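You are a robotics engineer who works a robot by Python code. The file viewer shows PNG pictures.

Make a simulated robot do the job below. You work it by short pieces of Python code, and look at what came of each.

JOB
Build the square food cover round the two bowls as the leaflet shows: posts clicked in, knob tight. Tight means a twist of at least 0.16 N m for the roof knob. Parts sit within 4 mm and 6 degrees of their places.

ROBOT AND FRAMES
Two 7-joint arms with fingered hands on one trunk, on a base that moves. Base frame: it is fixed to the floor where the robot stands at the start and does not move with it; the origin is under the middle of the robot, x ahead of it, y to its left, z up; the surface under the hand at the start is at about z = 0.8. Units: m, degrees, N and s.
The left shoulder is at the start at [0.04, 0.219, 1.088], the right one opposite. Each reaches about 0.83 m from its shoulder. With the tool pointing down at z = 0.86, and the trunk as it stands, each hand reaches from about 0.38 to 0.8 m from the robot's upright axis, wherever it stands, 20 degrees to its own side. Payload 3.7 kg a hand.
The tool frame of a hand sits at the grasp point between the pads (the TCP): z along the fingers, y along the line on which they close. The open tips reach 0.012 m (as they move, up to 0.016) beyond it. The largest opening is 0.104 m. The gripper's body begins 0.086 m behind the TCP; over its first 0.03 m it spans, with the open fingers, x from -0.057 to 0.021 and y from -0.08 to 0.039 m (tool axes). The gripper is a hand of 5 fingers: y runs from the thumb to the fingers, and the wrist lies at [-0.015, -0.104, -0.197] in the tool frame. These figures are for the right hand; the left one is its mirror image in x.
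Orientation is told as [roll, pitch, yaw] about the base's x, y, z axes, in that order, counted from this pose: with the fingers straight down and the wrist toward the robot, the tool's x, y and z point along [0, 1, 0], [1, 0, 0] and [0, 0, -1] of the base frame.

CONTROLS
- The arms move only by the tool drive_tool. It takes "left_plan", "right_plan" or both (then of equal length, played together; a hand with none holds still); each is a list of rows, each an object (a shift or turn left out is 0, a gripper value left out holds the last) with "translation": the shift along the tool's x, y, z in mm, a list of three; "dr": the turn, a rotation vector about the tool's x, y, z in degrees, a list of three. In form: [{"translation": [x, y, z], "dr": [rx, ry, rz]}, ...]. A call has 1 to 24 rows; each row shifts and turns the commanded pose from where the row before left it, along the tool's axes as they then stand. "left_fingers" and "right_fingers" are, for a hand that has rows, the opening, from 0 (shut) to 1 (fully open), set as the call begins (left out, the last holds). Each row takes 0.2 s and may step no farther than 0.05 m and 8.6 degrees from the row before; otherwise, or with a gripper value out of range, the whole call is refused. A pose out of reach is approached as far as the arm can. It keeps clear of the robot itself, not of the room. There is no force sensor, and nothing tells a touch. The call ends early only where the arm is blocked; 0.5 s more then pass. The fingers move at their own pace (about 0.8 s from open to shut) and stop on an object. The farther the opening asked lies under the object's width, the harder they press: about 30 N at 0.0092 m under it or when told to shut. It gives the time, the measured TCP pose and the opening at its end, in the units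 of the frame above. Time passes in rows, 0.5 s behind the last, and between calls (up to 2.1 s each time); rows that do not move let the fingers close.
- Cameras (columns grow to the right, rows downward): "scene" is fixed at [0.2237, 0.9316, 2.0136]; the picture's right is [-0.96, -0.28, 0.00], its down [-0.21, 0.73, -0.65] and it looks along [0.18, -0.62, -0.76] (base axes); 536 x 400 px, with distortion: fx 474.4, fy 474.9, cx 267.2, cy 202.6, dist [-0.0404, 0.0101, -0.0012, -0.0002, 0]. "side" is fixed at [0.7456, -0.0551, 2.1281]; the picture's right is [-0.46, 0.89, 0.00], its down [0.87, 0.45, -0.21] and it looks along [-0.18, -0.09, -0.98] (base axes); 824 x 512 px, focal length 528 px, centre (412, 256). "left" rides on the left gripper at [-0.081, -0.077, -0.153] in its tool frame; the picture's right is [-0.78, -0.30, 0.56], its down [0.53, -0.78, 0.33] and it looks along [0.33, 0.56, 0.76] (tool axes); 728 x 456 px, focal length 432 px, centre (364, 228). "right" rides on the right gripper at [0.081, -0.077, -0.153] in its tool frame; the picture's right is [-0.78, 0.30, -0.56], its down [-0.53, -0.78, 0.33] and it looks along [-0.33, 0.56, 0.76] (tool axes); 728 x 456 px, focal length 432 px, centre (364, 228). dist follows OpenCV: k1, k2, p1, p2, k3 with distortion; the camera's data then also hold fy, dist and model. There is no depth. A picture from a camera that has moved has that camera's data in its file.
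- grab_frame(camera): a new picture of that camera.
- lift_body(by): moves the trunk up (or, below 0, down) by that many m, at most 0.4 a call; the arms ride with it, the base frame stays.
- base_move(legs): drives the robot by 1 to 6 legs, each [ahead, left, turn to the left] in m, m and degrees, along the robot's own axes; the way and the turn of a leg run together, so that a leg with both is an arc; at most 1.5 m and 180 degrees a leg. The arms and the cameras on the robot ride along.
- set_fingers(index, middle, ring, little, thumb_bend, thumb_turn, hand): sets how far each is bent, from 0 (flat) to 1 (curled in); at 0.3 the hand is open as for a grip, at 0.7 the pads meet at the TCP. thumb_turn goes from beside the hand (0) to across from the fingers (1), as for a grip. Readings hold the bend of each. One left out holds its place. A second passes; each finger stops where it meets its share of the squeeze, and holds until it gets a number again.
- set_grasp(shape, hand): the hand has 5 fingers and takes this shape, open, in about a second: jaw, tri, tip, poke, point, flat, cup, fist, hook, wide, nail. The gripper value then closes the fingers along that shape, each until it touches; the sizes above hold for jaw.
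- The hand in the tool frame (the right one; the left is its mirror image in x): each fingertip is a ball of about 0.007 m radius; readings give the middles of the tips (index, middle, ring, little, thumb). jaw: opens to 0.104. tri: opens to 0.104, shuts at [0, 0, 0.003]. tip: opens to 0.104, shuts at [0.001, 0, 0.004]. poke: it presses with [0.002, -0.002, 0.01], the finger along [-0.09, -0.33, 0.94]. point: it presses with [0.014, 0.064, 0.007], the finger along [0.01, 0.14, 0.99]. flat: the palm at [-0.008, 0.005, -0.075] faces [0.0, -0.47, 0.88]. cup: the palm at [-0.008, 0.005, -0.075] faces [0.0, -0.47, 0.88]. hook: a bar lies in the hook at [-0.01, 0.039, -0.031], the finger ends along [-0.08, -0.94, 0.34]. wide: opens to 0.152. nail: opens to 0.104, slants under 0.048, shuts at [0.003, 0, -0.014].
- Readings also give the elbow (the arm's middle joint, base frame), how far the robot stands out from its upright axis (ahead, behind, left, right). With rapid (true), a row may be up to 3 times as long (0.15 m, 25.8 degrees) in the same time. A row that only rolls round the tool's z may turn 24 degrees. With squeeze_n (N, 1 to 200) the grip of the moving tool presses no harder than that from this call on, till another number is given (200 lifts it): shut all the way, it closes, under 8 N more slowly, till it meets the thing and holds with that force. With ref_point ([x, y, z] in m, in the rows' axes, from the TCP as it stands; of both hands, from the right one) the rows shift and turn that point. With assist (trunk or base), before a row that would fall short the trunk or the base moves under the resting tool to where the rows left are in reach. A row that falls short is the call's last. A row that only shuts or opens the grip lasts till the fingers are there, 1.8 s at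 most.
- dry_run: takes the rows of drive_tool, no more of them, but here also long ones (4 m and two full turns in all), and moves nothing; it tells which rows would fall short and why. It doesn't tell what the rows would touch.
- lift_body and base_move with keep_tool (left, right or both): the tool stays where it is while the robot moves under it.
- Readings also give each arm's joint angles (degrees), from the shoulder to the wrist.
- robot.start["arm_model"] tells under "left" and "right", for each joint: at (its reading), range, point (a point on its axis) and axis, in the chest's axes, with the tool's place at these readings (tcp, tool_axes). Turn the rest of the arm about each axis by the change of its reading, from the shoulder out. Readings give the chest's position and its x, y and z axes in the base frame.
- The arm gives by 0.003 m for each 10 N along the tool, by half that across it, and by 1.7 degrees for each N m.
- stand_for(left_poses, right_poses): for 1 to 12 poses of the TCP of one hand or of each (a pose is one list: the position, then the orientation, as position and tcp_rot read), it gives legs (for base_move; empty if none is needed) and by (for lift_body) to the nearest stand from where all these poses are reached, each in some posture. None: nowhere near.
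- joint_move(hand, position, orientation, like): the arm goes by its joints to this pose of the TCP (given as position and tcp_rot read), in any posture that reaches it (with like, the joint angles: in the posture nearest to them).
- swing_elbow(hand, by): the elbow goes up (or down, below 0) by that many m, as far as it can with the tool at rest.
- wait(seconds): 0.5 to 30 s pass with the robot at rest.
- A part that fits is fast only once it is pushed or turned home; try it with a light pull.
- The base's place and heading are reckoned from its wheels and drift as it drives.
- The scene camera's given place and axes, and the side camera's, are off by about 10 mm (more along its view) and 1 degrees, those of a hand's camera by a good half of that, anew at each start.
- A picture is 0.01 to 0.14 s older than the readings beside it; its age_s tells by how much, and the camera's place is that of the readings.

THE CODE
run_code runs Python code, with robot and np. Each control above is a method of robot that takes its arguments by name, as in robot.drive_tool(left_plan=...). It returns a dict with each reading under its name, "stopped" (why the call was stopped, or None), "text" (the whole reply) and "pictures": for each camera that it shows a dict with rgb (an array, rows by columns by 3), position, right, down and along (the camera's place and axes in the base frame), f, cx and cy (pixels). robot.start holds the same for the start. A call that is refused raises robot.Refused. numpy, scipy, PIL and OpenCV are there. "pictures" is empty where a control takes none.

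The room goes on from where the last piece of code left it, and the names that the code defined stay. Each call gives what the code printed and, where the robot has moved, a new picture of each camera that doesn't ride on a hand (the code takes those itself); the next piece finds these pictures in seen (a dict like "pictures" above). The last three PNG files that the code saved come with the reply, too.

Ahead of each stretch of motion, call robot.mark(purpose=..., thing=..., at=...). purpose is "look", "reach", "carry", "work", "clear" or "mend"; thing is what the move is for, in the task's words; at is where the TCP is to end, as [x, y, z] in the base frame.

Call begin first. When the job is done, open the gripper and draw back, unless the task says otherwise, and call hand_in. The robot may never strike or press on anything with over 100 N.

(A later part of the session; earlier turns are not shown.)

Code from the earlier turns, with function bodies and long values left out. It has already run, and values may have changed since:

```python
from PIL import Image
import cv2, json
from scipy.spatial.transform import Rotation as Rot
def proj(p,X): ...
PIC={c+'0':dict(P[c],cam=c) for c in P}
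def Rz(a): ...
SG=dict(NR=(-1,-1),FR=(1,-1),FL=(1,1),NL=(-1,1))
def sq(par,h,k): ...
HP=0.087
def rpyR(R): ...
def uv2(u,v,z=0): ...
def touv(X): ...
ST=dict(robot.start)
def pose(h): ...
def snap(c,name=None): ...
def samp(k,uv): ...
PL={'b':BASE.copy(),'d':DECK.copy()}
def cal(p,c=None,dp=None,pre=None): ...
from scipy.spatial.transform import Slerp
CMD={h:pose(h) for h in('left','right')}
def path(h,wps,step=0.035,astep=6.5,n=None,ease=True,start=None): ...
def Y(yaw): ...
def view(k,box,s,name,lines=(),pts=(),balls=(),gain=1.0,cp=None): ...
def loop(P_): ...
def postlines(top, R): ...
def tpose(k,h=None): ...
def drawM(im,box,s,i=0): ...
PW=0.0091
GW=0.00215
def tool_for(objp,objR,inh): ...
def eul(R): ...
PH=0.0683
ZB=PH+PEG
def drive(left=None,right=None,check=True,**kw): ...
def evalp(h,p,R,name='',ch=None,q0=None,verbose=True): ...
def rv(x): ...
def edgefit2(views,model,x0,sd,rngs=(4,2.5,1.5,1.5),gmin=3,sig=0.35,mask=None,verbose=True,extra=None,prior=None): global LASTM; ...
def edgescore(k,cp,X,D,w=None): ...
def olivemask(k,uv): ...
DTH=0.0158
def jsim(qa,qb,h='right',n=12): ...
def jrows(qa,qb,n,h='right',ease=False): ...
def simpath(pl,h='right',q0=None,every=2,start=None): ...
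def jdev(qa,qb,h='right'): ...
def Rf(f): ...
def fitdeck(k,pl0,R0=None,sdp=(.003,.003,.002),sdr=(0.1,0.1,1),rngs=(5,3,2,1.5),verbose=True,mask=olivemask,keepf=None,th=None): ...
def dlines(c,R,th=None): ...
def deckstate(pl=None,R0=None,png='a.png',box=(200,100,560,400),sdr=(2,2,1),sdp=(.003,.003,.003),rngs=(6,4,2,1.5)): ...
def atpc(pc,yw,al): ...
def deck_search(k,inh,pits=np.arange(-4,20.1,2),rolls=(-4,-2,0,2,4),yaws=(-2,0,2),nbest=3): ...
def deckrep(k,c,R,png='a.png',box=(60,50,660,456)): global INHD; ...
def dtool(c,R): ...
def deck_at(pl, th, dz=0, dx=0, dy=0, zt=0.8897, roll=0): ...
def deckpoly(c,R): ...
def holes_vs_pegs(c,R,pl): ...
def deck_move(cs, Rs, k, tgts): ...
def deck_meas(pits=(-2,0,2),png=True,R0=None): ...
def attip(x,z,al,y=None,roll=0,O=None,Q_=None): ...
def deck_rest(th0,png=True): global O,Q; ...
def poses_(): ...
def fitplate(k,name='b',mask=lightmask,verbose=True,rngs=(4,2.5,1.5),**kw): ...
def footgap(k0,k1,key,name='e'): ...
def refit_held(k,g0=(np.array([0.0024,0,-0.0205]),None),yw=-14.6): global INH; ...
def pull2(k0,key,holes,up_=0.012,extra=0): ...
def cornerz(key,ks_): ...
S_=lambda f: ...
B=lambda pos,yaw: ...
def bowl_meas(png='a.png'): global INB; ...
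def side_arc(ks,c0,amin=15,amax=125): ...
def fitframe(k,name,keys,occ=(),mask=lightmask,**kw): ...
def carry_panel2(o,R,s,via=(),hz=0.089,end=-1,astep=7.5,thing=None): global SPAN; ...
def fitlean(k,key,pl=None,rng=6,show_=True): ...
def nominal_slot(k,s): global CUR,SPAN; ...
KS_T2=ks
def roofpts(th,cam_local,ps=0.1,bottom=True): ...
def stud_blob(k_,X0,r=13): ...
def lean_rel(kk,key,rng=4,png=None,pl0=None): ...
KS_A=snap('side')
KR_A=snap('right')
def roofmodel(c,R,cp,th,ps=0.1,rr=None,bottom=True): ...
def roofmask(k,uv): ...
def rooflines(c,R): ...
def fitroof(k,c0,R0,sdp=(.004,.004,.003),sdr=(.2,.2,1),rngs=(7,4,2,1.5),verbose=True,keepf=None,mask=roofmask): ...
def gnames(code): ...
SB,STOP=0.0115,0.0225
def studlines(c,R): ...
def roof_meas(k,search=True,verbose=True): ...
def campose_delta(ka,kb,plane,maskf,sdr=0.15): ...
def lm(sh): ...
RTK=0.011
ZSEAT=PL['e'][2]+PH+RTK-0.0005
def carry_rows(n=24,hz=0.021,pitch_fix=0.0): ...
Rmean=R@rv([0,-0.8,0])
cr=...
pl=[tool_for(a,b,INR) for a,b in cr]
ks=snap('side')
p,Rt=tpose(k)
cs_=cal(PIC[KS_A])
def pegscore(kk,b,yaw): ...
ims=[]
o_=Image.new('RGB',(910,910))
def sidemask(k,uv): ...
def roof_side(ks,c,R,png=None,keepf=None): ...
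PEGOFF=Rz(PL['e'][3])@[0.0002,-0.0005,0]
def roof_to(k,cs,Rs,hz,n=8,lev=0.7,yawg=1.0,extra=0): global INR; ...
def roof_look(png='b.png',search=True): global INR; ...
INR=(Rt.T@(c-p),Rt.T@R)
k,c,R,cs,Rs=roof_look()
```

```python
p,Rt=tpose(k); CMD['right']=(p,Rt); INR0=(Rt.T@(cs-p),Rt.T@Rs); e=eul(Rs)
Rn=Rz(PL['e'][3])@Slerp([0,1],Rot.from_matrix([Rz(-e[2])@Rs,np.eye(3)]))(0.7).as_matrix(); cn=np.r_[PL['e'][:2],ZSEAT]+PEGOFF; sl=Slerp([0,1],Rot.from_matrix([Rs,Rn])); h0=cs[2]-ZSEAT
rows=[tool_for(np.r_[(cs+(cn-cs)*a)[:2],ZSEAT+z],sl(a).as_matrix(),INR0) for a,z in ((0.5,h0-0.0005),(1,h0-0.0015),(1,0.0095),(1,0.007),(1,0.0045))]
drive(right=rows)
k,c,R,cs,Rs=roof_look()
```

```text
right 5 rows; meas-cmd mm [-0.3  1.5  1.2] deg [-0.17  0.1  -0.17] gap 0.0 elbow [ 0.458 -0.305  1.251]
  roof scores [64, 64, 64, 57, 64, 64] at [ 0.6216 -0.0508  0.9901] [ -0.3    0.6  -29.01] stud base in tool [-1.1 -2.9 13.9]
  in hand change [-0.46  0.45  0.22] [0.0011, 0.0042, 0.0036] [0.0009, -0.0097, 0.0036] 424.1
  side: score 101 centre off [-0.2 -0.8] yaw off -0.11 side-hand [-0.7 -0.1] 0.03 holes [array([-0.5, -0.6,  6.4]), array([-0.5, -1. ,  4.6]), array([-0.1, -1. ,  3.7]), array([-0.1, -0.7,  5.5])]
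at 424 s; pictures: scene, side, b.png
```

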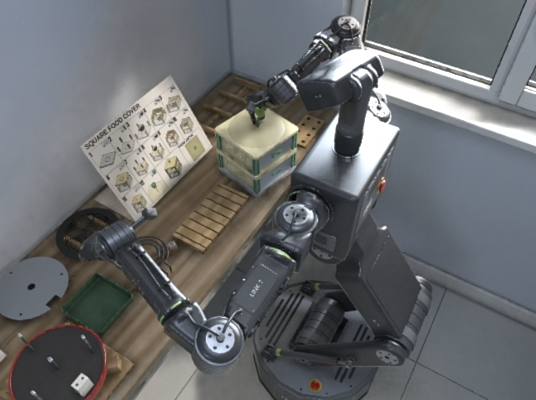

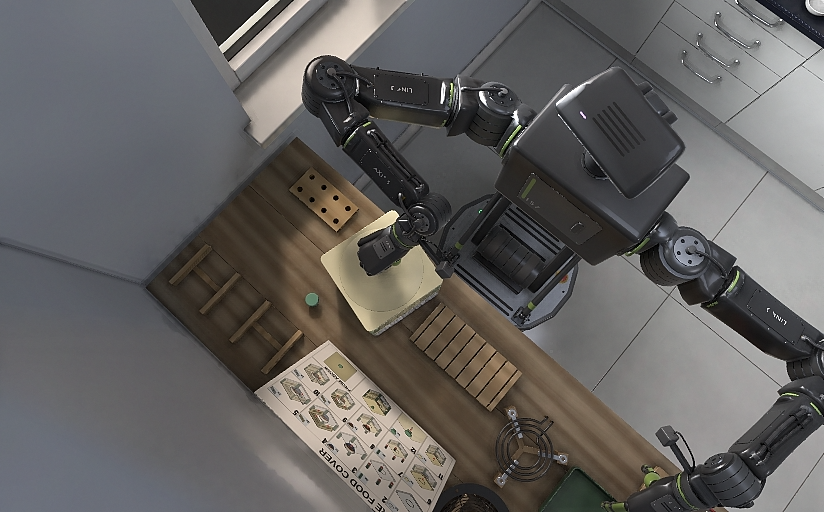

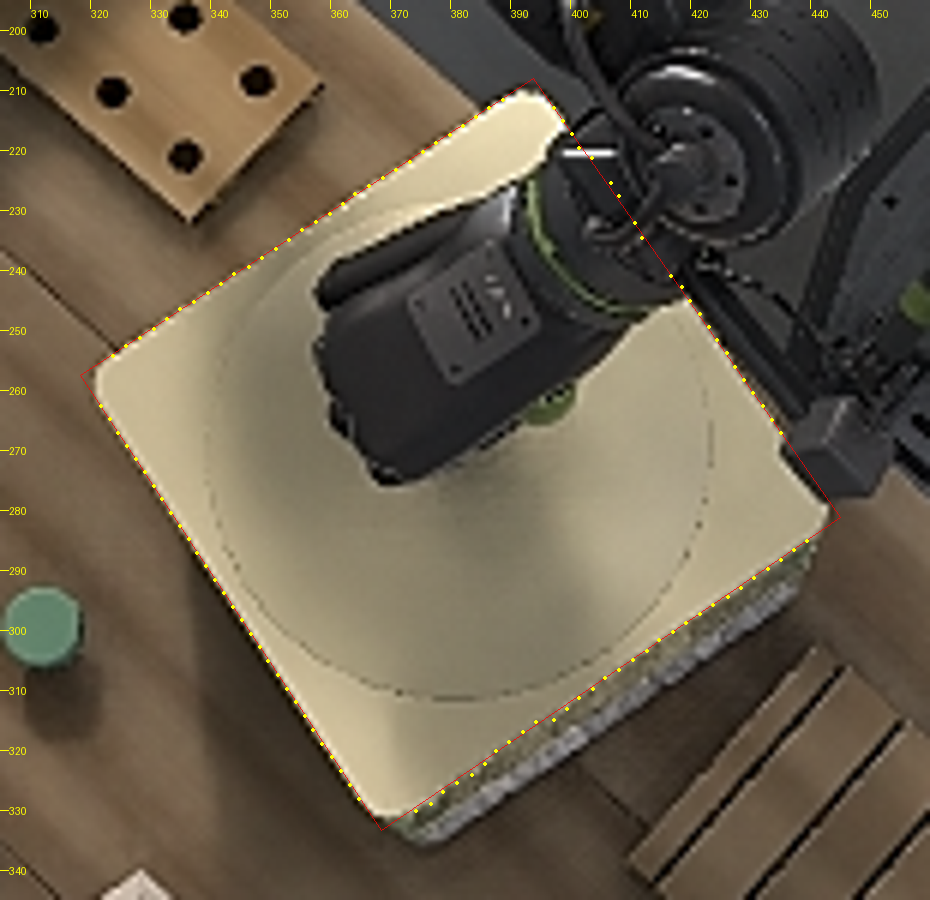

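```python
p,Rt=tpose(k); CMD['right']=(p,Rt); sh=Rz(PL['e'][3])@[0.0002,0.0002,0]
drive(right=[(p+sh-[0,0,z],Rt) for z in (0.002,0.004,0.006,0.0075)])
k,c,R,cs,Rs=roof_look(); print('lag',((tpose(k)[0]-CMD['right'][0])*1000).round(1),'ZSEAT',ZSEAT)
view(k,(0,0,600,456),2.2,'a.png',lines=rooflines(c,R))
```

```text
right 4 rows; meas-cmd mm [-0.4  0.7  1.9] deg [-0.23 -0.27  0.04] gap 0.0 elbow [ 0.462 -0.303  1.244]
  roof scores [67, 67, 67, 43, 44, 67] at [ 0.6216 -0.0497  0.9872] [ -0.09  -0.01 -29.09] stud base in tool [-1.2 -2.4 12.6]
  in hand change [ 0.18 -0.36 -0.05] [0.0011, 0.0042, 0.0036] [0.0009, -0.0097, 0.0036] 425.1
  side: score 97 centre off [-0.2 -0.9] yaw off 0.06 side-hand [-0.4 -1.2] 0.28 holes [array([-0.1, -1. ,  2.2]), array([-0.1, -0.8,  2.2]), array([-0.2, -0.8,  1.9]), array([-0.2, -1. ,  1.9])]
lag [-0.5  1.4  3.2] ZSEAT 0.9845714576621835
at 425 s; pictures: scene, side, b.png, a.png
```

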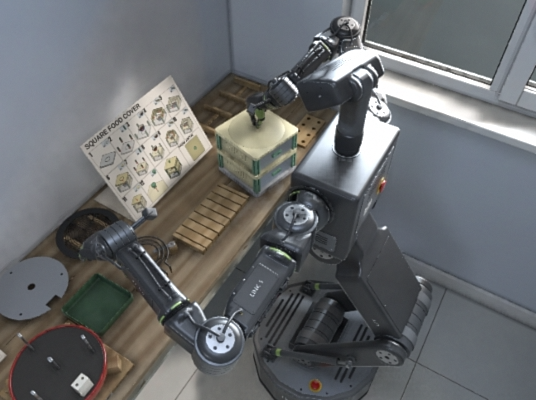

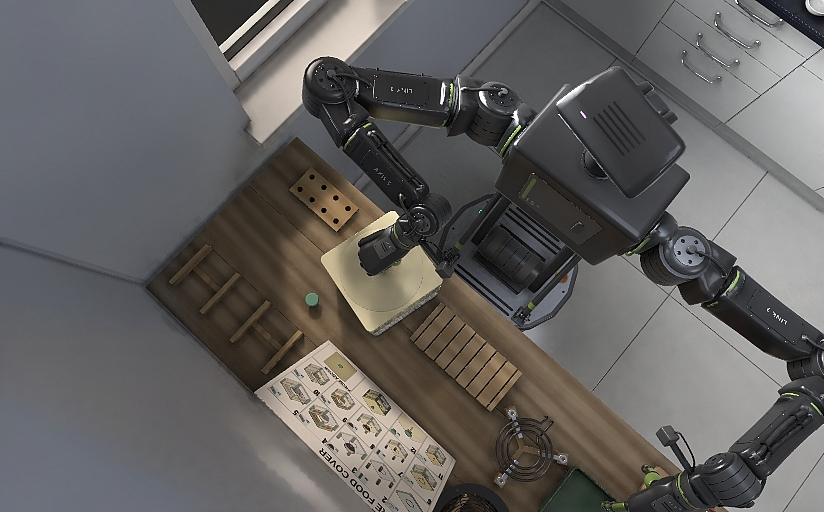

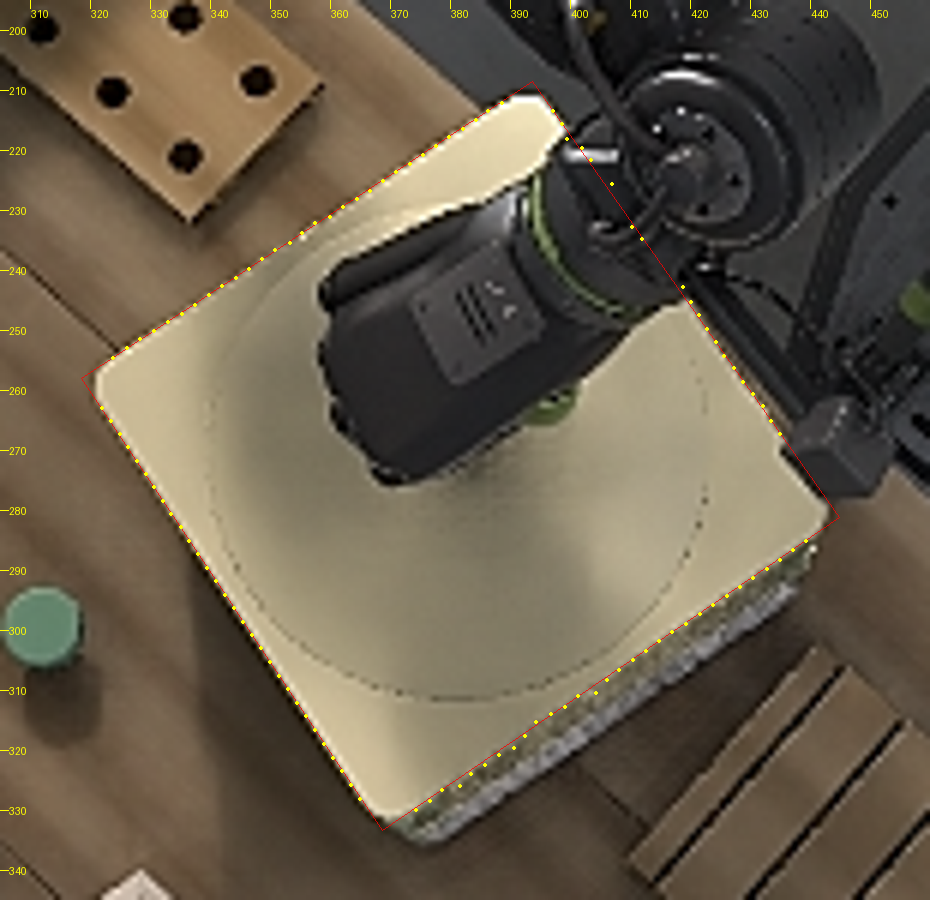

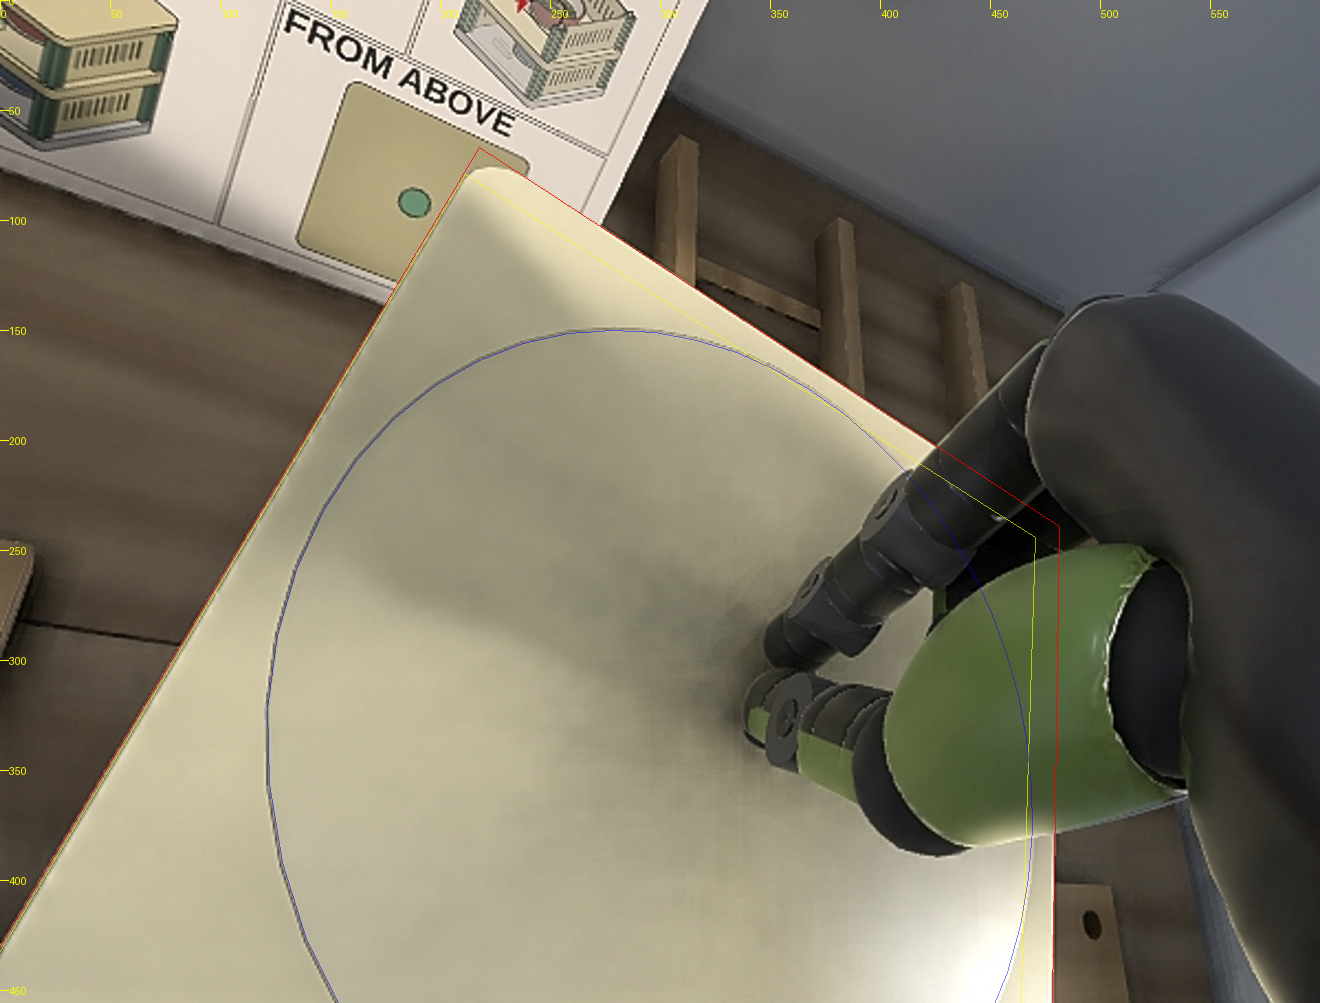

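```python
p,Rt=tpose(k); pc,Rc=CMD['right']; robot.mark(purpose='work',thing='roof',at=list(p-[0,0,0.002]))
K_PRE=k; c_pre=c
drive(right=[(np.r_[pc[:2],p[2]-z],Rc) for z in (0.0,0.002,0.006,0.010,0.0135)],rf=0.11)
k=snap('right'); ks=snap('side'); c,R,sc=fitroof(k,c,R,sdr=(1,1,1),rngs=(8,4,2,1.5)); p,Rt=tpose(k); print(touv(c),eul(R),'lag',((p-CMD['right'][0])*1000).round(1),'stud base in tool',(Rt.T@(c+R@[0,0,SB]-p)*1000).round(1),ST['right_fingertips'])
cs,Rs=roof_side(ks,c,R)
view(k,(0,0,600,456),2.2,'a.png',lines=rooflines(c,R))
kl=snap('left'); view(kl,(0,0,728,456),1.6,'b.png',pts=[c])
```

```text
right 5 rows; meas-cmd mm [-0.2  1.3 11.3] deg [-0.11 -0.61 -0.14] gap 0.0165 elbow [ 0.462 -0.304  1.242]
  fit: n 180 used 74 inl 70 medres px 0.11
  roof d [-0.   0.3 -0.9] [0.14 0.08 0.19] sd [0.16 0.08 0.23] [0.16 0.05 0.04] score 65
[ 0.6215 -0.0494  0.9862] [ -0.01   0.13 -28.9 ] lag [-0.2  1.8 10.7] stud base in tool [-1.7 -2.5 10.7] [[0.0013, 0.0135, 0.0043], [-0.0082, -0.0017, -0.0499], [-0.0246, -0.0075, -0.0563], [-0.0375, -0.0077, -0.062], [-0.0004, -0.0137, 0.0012]]
  side: score 98 centre off [-0.4 -0.7] yaw off -0.0 side-hand [-0.4 -1.3] 0.03 holes [array([-0.4, -0.7,  1.3]), array([-0.4, -0.7,  1. ]), array([-0.4, -0.7,  0.9]), array([-0.4, -0.7,  1.3])]
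at 426 s; pictures: scene, side, a.png, b.png
```

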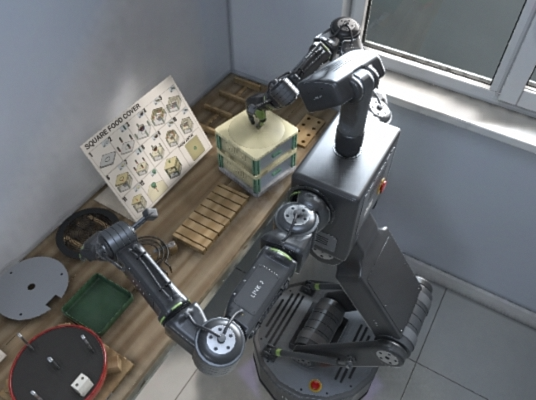

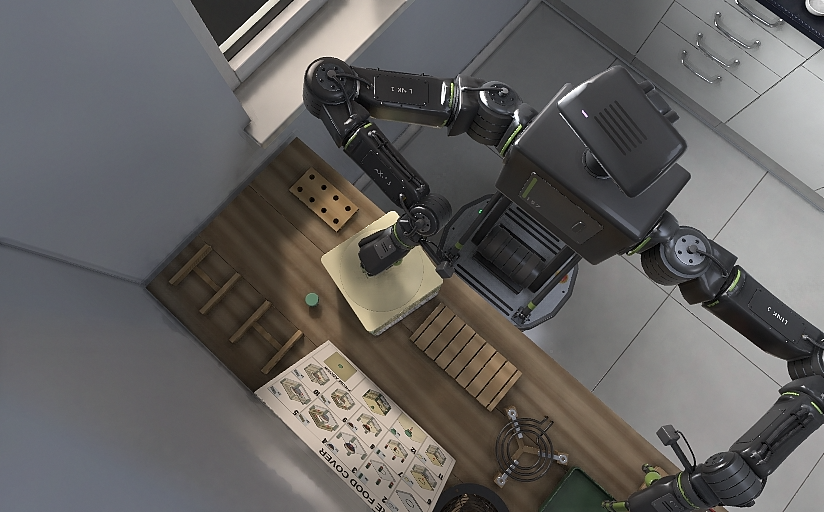

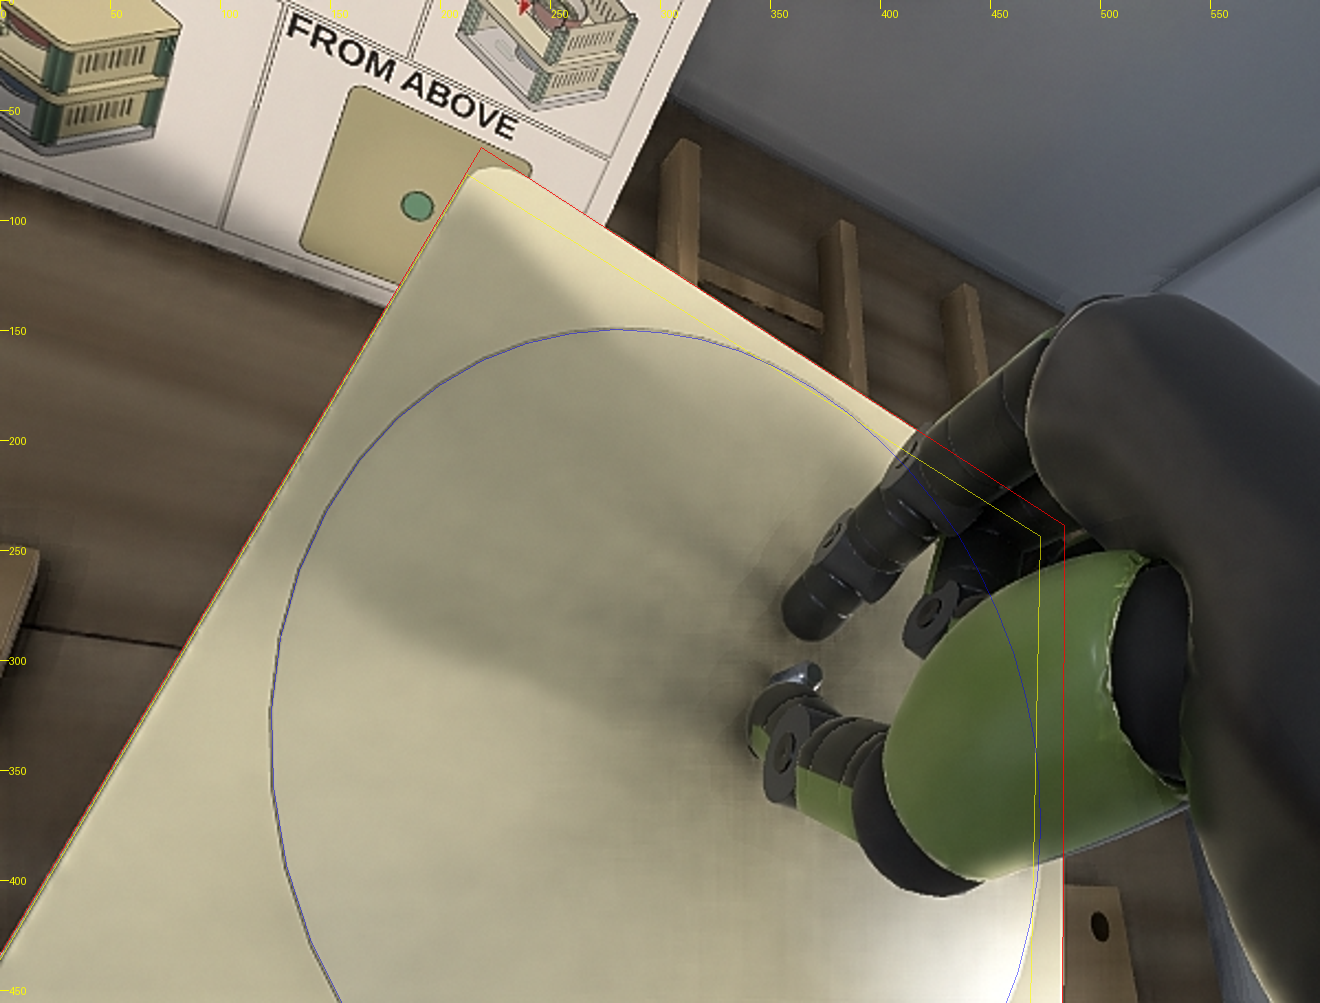

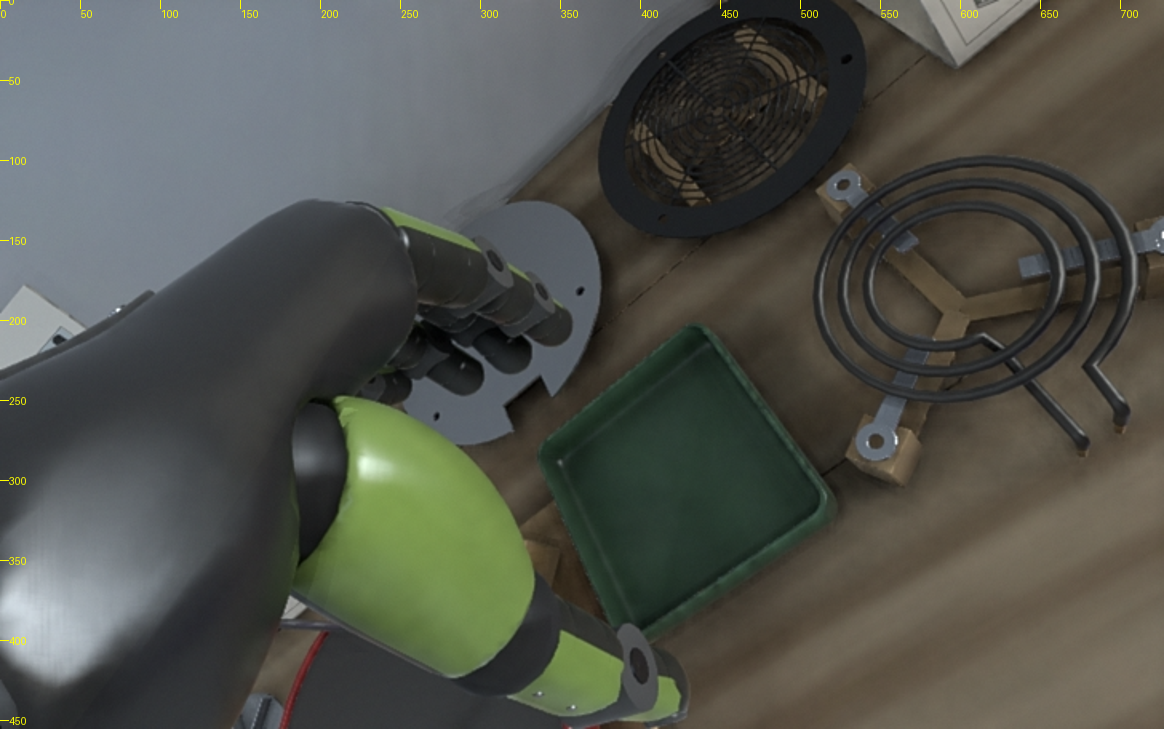

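```python
ROOF=(np.r_[0.5*(c[:2]+cs[:2]),0.9863],Rz(PL['e'][3])); ROOFH=(c.copy(),R.copy())
def press_corner(key,yaw,lift=0.012,depth=0.0075,astep=9):
    a,b=SG[key]; X=ROOFH[0]+ROOF[1]@[a*(HP-0.008),b*(HP-0.008),0]; X[2]=0.9866; Rg=Y(yaw); g=X-Rg@[0.0006,0,0.0115]
    robot.mark(purpose='work',thing='roof',at=list(g))
    pc,Rc=CMD['right']; zt=pose('right')[0][2]; st=(np.r_[pc[:2],zt+lift],Rc); hv=g+[0,0,0.010]
    mid=0.5*(st[0]+hv); mid[2]=max(mid[2],g[2]+0.019)
    pl=[(np.r_[pc[:2],zt+0.002],Rc),st]+path('right',[(mid,Slerp([0,1],Rot.from_matrix([Rc,Rg]))(0.5).as_matrix()),(hv,Rg)],start=st,step=0.042,astep=astep)+[(g+[0,0,z],Rg) for z in (0.002,-0.003,-depth)]
    drive(right=pl); k=snap('right'); print(key,'lag',((tpose(k)[0]-CMD['right'][0])*1000).round(1),ST['right_fingertips'][0],ST['right_fingertips'][4]); return k
for key,yaw in (('FL',-5),('NL',35),('NR',72),('FR',80)):
    a,b=SG[key]; evalp('right',ROOF[0]+ROOF[1]@[a*(HP-0.008),b*(HP-0.008),0.0115],Y(yaw),key)
kFL=press_corner('FL',-5,lift=0.018)
kNL=press_corner('NL',35)
o_=Image.new('RGB',(1400,700)); o_.paste(view(kFL,(100,130,450,456),2,None),(0,0)); o_.paste(view(kNL,(100,130,450,456),2,None),(700,0)); o_.save('a.png')
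```

```text
right FL         e=  0.0 margin   28 (J4) [ 107   48 -105  116   65  -65   67] elbow [ 0.48 -0.28  1.23] wrist [ 0.62 -0.03  1.2 ]
right NL         e=  0.1 margin    4 (J4) [ 116   58 -112  140   77  -49   39] elbow [ 0.43 -0.32  1.24] wrist [ 0.51 -0.04  1.2 ]
right NR         e=  0.0 margin   17 (J4) [ 117   88 -112  127  122  -69  -52] elbow [ 0.29 -0.38  1.17] wrist [ 0.53 -0.21  1.2 ]
right FR         e=  0.0 margin   34 (J5) [100  63 -99  85 130 -80 -76] elbow [ 0.42 -0.34  1.19] wrist [ 0.7  -0.25  1.2 ]
right 10 rows; meas-cmd mm [0.2 1.3 7.1] deg [-0.04 -0.5   0.1 ] gap 0.0122 elbow [ 0.486 -0.284  1.228]
FL lag [-0.8  1.5  6.2] [0.0013, 0.0135, 0.0043] [-0.0002, -0.014, 0.0026]
right 11 rows; meas-cmd mm [-1.8  1.4  7. ] deg [ 0.07 -0.44 -0.1 ] gap 0.0127 elbow [ 0.439 -0.328  1.221]
NL lag [-2.8  1.7  6.8] [0.0013, 0.0135, 0.0043] [-0.001, -0.0137, 0.0031]
at 432 s; pictures: scene, side, a.png
```

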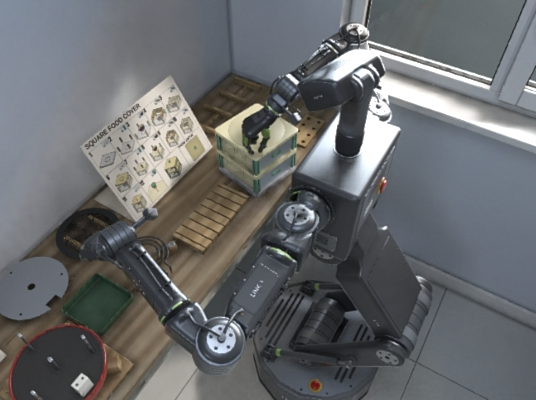

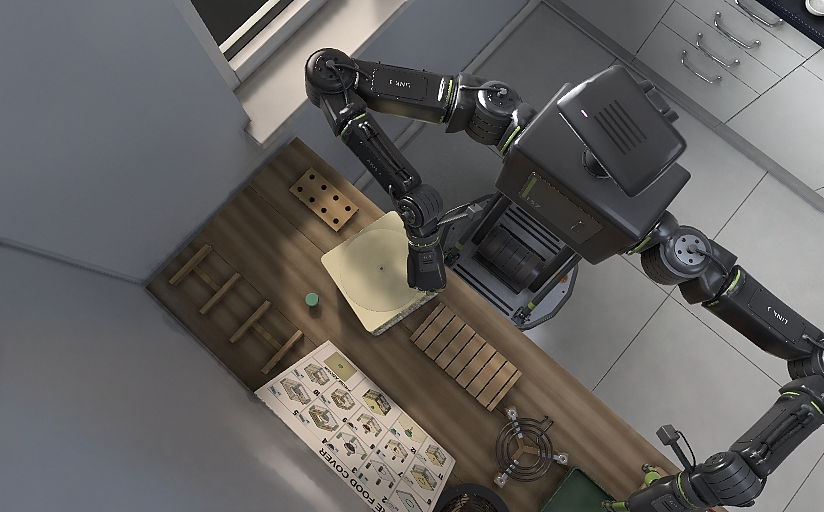

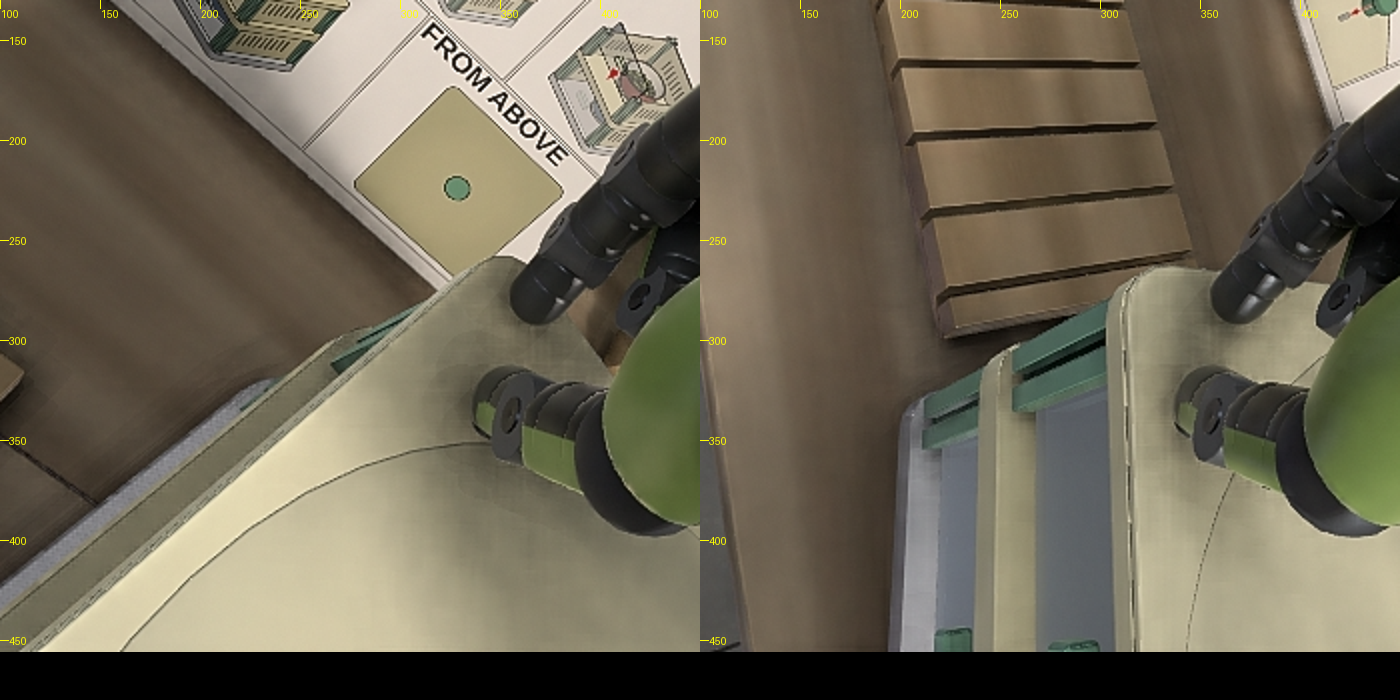

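```python
kNR=press_corner('NR',72)
kFR=press_corner('FR',80)
o_=Image.new('RGB',(1400,920)); o_.paste(view(kNR,(100,0,450,456),2,None),(0,0)); o_.paste(view(kFR,(100,0,450,456),2,None),(700,0)); o_.save('a.png')
ks=snap('side'); cs,Rs=roof_side(ks,ROOF[0],ROOF[1],png='b.png')
```

```text
right 11 rows; meas-cmd mm [-0.6  0.8  6.7] deg [-0.03 -0.41 -0.  ] gap 0.0138 elbow [ 0.298 -0.384  1.17 ]
NR lag [-1.7  1.1  6.8] [0.0004, 0.0119, 0.0042] [-0.0003, -0.0139, 0.0031]
right 10 rows; meas-cmd mm [-0.1  0.8  7.9] deg [ 0.05 -0.31  0.1 ] gap 0.0138 elbow [ 0.423 -0.34   1.194]
FR lag [-0.6  1.1  6.8] [0.0004, 0.0119, 0.0042] [0.0012, -0.0133, 0.003]
  side: score 105 centre off [-0.3 -0.7] yaw off 0.04 side-hand [-0.2 -0.6] 0.04 holes [array([-0.3, -0.7,  1.2]), array([-0.3, -0.6,  1.2]), array([-0.4, -0.6,  1.2]), array([-0.4, -0.7,  1.2])]
at 436 s; pictures: scene, side, a.png, b.png
```

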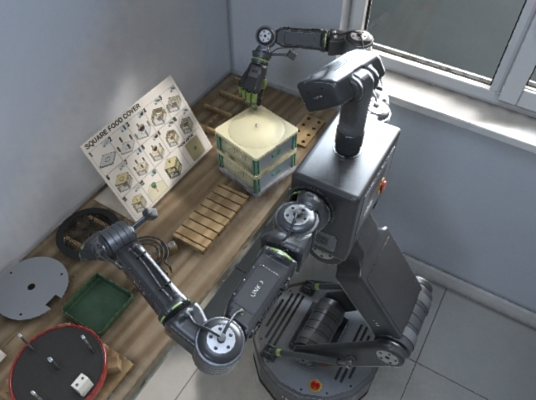

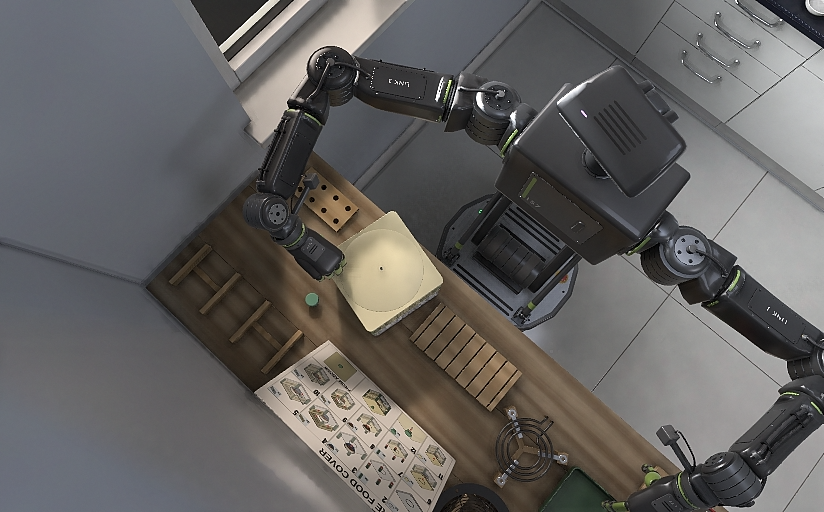

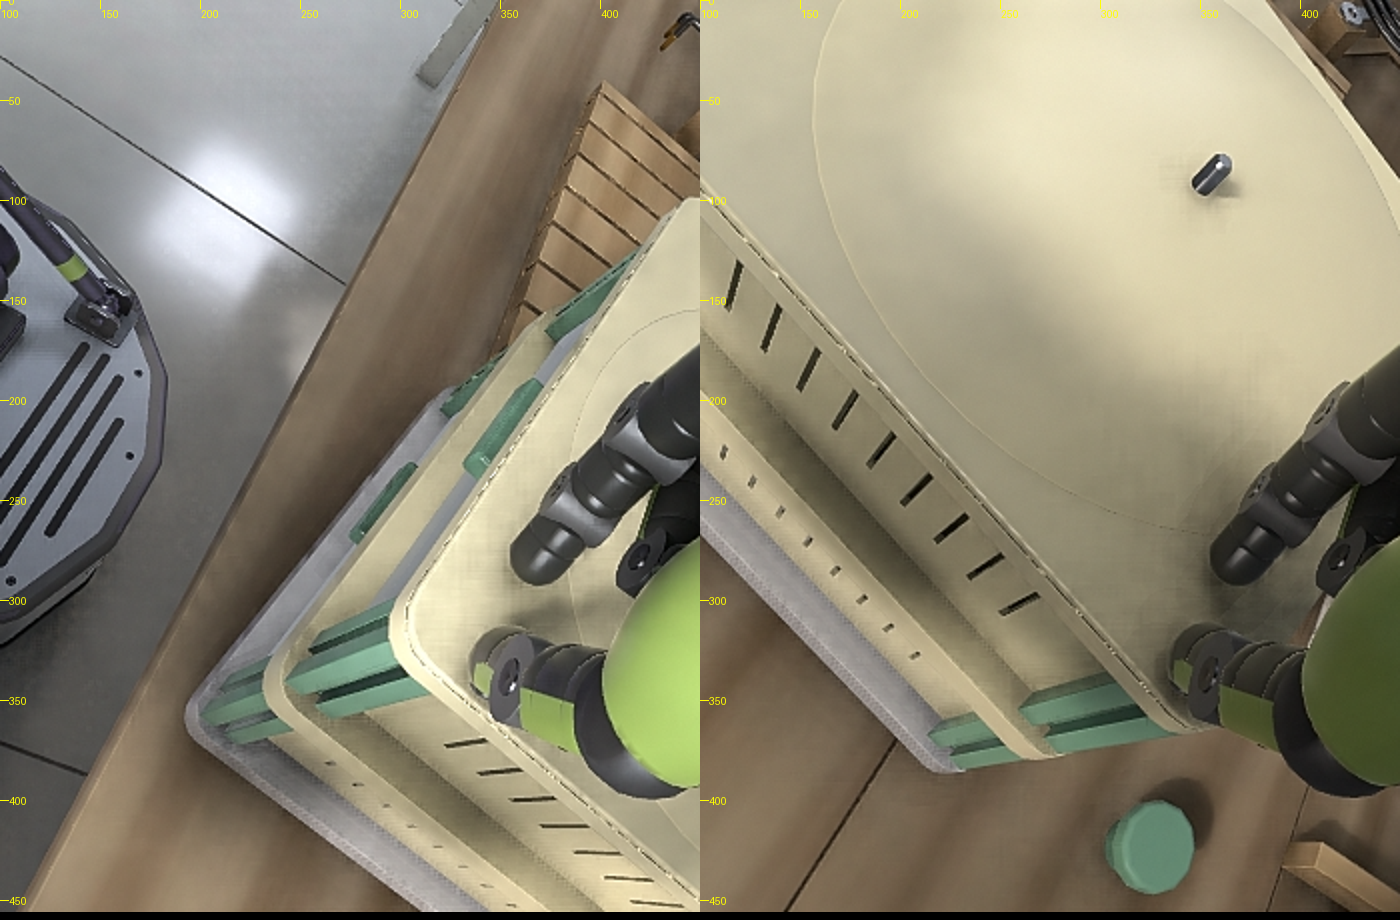

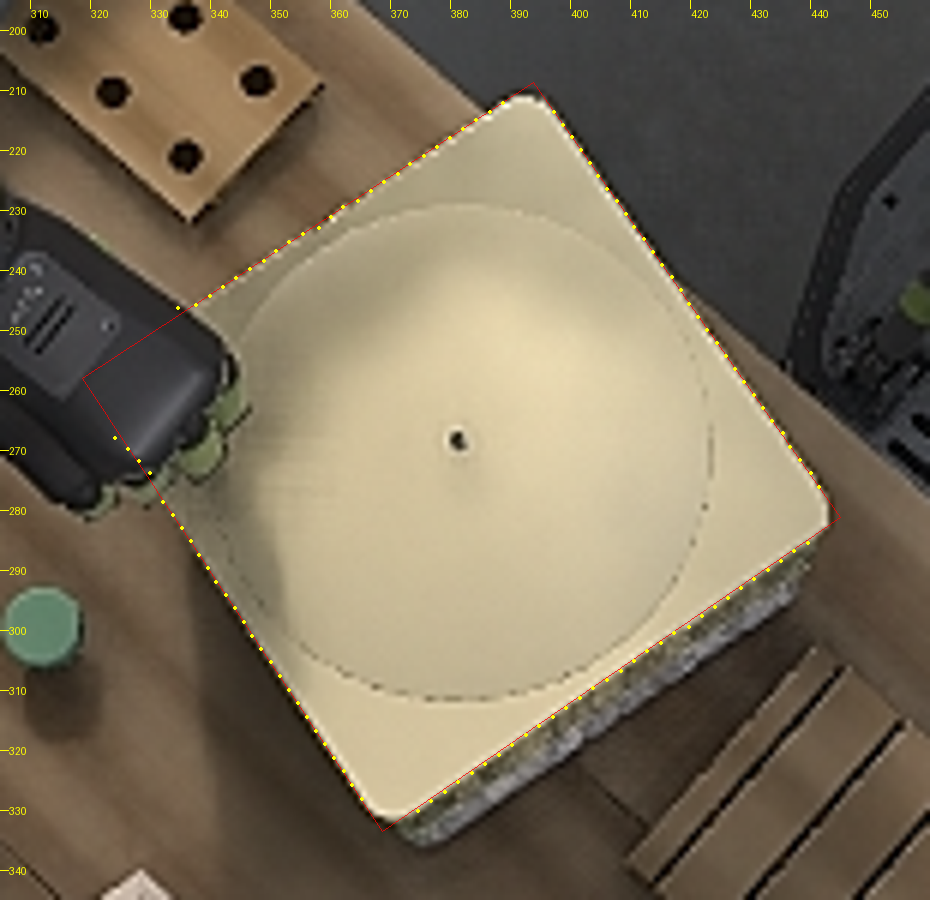

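```python
for kk in (kNL,kNR,kFR):
    cr_,Rr_,sc=fitroof(kk,ROOFH[0],ROOF[1],sdp=(.003,.003,.002),sdr=(.2,.2,.5),rngs=(5,3,1.5),verbose=False)
    cp=cal(PIC[kk]); d=cr_-ROOF[0]; out=[]
    for nm,z0 in (('deck',PL['e'][2]-DTH),('base',0.8038)):
        vis=[i for i in range(4) if (ROOF[1]@Rz(90*i)@[1,0,0])@(cp['position']-cr_)>0.11]; A=np.array([Rz(90*i)@[0.1,t,0] for i in vis for t in np.linspace(-0.086,0.086,40)]); D=np.array([Rz(90*i)@[0,1,0] for i in vis for t in range(40)])
        zz=np.arange(-0.008,0.008,0.0002); S=[edgescore(kk,cp,np.r_[cr_[:2],z0+d[2]+z]+A@Rr_.T,D@Rr_.T) for z in zz]; out.append((nm,round(zz[np.argmax(S)]*1000,1),len(vis)))
    print(kk,'roof',(d*1000).round(1),round(sc),out)
KN=uv2(0.776,-0.154,0.8038); ims=[]
for kk in ('right185','right186',KR_A,kFR,'right242',KS_T2):
    u=proj(cal(PIC[kk]),KN+[0,0,0.015]); r_=38 if kk.startswith('right') else 14; ims.append(view(kk,(u[0]-r_,u[1]-r_,u[0]+r_,u[1]+r_),225/r_,None,gain=1.2))
o_=Image.new('RGB',(3*455,2*455))
for i,im in enumerate(ims): o_.paste(im,((i%3)*455,(i//3)*455))
o_.save('a.png')
```

```text
right306 roof [-1.1  0.2 -0.7] 15 [('deck', np.float64(3.0), 1), ('base', np.float64(1.6), 1)]
right307 roof [-0.2  0.1 -0.4] 44 [('deck', np.float64(6.0), 2), ('base', np.float64(7.8), 2)]
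right308 roof [-0.1  0.3 -0.1] 48 [('deck', np.float64(0.4), 1), ('base', np.float64(-1.2), 1)]
at 436 s; pictures: a.png
```

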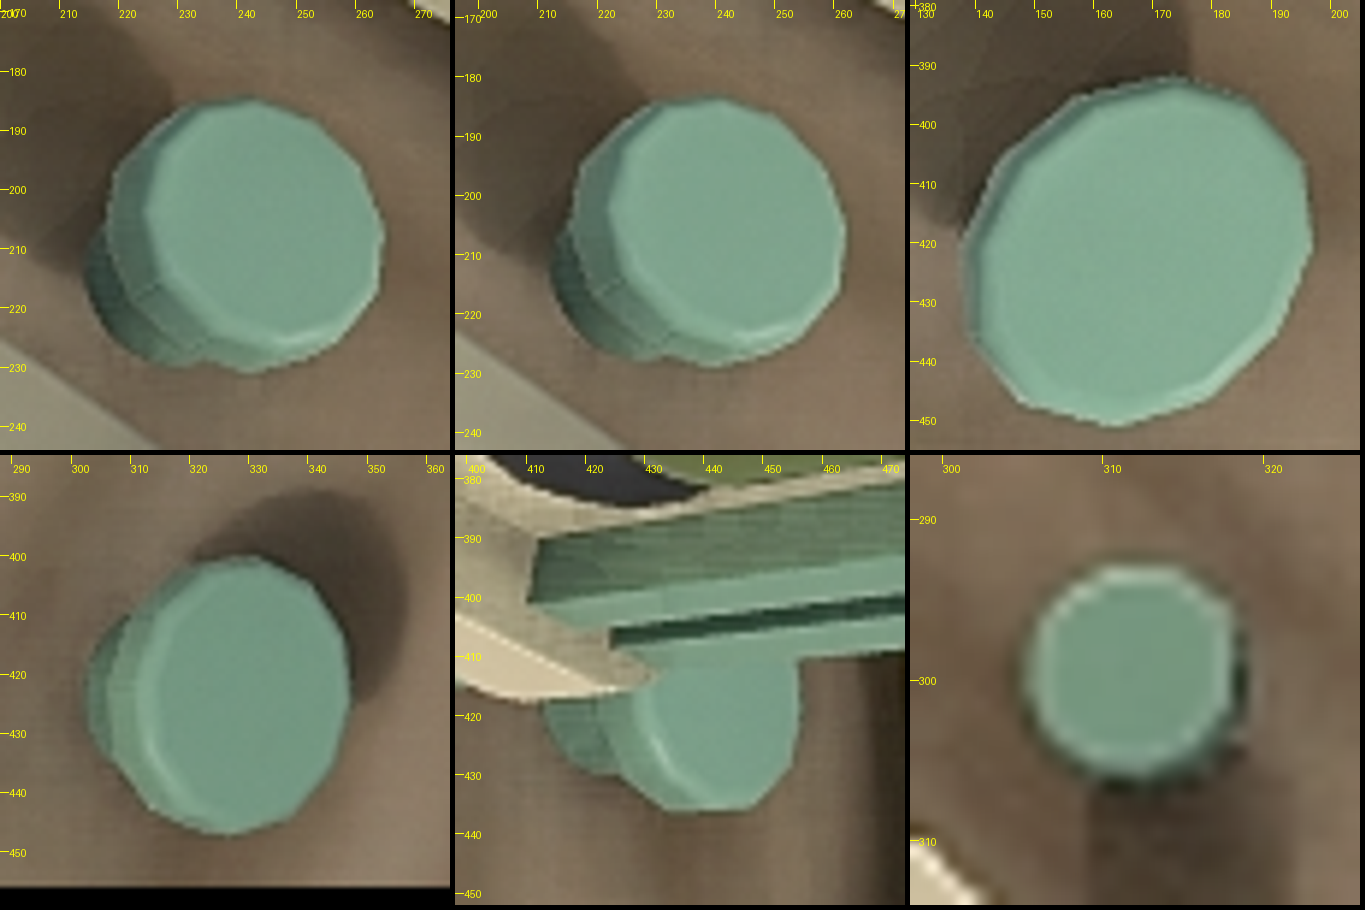

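```python
from scipy.spatial import ConvexHull
def knob_verts(KD):
    a=np.radians(np.arange(12)*30); ring=lambda r,z:np.c_[r*np.cos(a),r*np.sin(a),np.full(12,z)]
    head=np.vstack([ring(KD['R']-KD['c'],KD['H']),ring(KD['R'],KD['H']-KD['c']),ring(KD['R'],KD['z0'])])
    b=np.linspace(0,2*np.pi,36,endpoint=False); stem=np.vstack([np.c_[KD['r']*np.cos(b),KD['r']*np.sin(b),np.full(36,z)] for z in (0.0003,KD['z0'])])
    return head,stem
def knob_sil(o,R,cp,KD):
    # returns index pairs and blend factors of silhouette samples
    head,stem=knob_verts(KD); V=np.vstack([head,stem]); U=proj(cp,o+V@R.T); S=[]; hh=ConvexHull(U[:36]).vertices; hs=ConvexHull(U[36:]).vertices+36
    for hull,other in ((hh,hs),(hs,hh)):
        for i,j in zip(hull,np.roll(hull,-1)):
            L=np.linalg.norm(U[i]-U[j]); n=max(1,int(L/2.2))
            for t in (np.arange(n)+0.5)/n:
                u=U[i]*(1-t)+U[j]*t
                if cv2.pointPolygonTest(U[other].astype(np.float32),(float(u[0]),float(u[1])),True)<-0.8 and L>0.3: S.append((i,j,t))
    return np.array(S)
def knob_pts(o,R,KD,S):
    V=o+np.vstack(knob_verts(KD))@R.T; i,j,t=S[:,0].astype(int),S[:,1].astype(int),S[:,2:3]; D=V[j]-V[i]
    return V[i]*(1-t)+V[j]*t,D/np.linalg.norm(D,axis=1)[:,None],np.zeros(len(S),bool)
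def kgreen(k,uv):
    ok=np.zeros(len(uv),bool); bad=np.zeros(len(uv),bool)
    for o in [(2,0),(-2,0),(0,2),(0,-2)]:
        V=samp(k,uv+o)+1e-3; r,g,b=V.T; ok|=(g>r*1.12)&(b>r*0.9)
    H_,W_=PIC[k]['rgb'].shape[:2]; return ok&(uv[:,1]<H_-3)&(uv[:,0]>3)
KD=dict(R=0.017,H=0.026,c=0.0015,z0=0.015,r=0.0115); VK=['right185',KR_A,kFR,KS_T2]; keys=list(KD)
best=None
for yw0 in (0,10,20):
    xk_=np.r_[0,0,yw0,[KD[q] for q in keys],np.zeros(12)]; x00=xk_.copy()
    for it in range(3):
        pose_=lambda x,i:(KN+np.r_[x[:2],0]+x[8+3*i:11+3*i],Rz(x[2]),dict(zip(keys,x[3:8])))
        SS={k_:knob_sil(*pose_(xk_,i)[:2],cal(PIC[k_]),pose_(xk_,i)[2]) for i,k_ in enumerate(VK)}
        mk=lambda x,k_,cp:knob_pts(*pose_(x,VK.index(k_)),SS[k_])
        xk_,cv,sc=edgefit2([(k_,cal(PIC[k_])) for k_ in VK],mk,xk_,[.004,.004,10,.002,.003,.0005,.003,.002]+[.001]*12,rngs=(5,3) if it==0 else (2,1.5),mask=kgreen,verbose=False,prior=x00)
    print(yw0,round(sc),touv(KN+np.r_[xk_[:2],0]),round(xk_[2],1),(xk_[3:8]*1000).round(2),(cv[3:8]*1000).round(2),(xk_[8:]*1000).round(1))
    if best is None or sc>best[0]: best=(sc,xk_.copy())
xk_=best[1]; KD=dict(zip(keys,xk_[3:8])); KN0=KN+np.r_[xk_[:2],0]; KYAW=xk_[2]
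def knoblines(o,R):
    head,stem=knob_verts(KD); return [loop(o+head[i*12:i*12+12]@R.T) for i in range(3)]+[(loop(o+stem[:36]@R.T),(0,0,255,200))]
o_=Image.new('RGB',(3*455,455))
for i,kk in enumerate(VK[:3]):
    u=proj(cal(PIC[kk]),KN+[0,0,0.015]); o_.paste(view(kk,(u[0]-38,u[1]-38,u[0]+38,u[1]+38),225/38,None,gain=1.2,lines=knoblines(KN0+xk_[8+3*i:11+3*i],Rz(KYAW))),(455*i,0))
o_.save('a.png')
```

```text
0 170 [ 0.7736 -0.1549  0.8038] 6.7 [16.81 26.7   1.48 17.78 10.9 ] [0.06 0.71 0.49 0.58 0.26] [-0.8  0.9  0.3  0.9  0.9  0.2 -0.2 -1.3 -1.  -0.  -0.5  0. ]
10 170 [ 0.7736 -0.1549  0.8038] 6.8 [16.81 26.7   1.48 17.78 10.9 ] [0.06 0.71 0.49 0.58 0.26] [-0.8  0.9  0.3  0.9  0.9  0.2 -0.2 -1.3 -1.  -0.  -0.5  0. ]
20 166 [ 0.7737 -0.1549  0.8038] 36.1 [16.87 26.31  1.49 17.59 11.06] [0.06 0.74 0.49 0.59 0.28] [-0.8  0.8  0.4  0.9  0.8  0.  -0.1 -1.3 -0.9 -0.1 -0.4  0. ]
at 436 s; pictures: a.png
```

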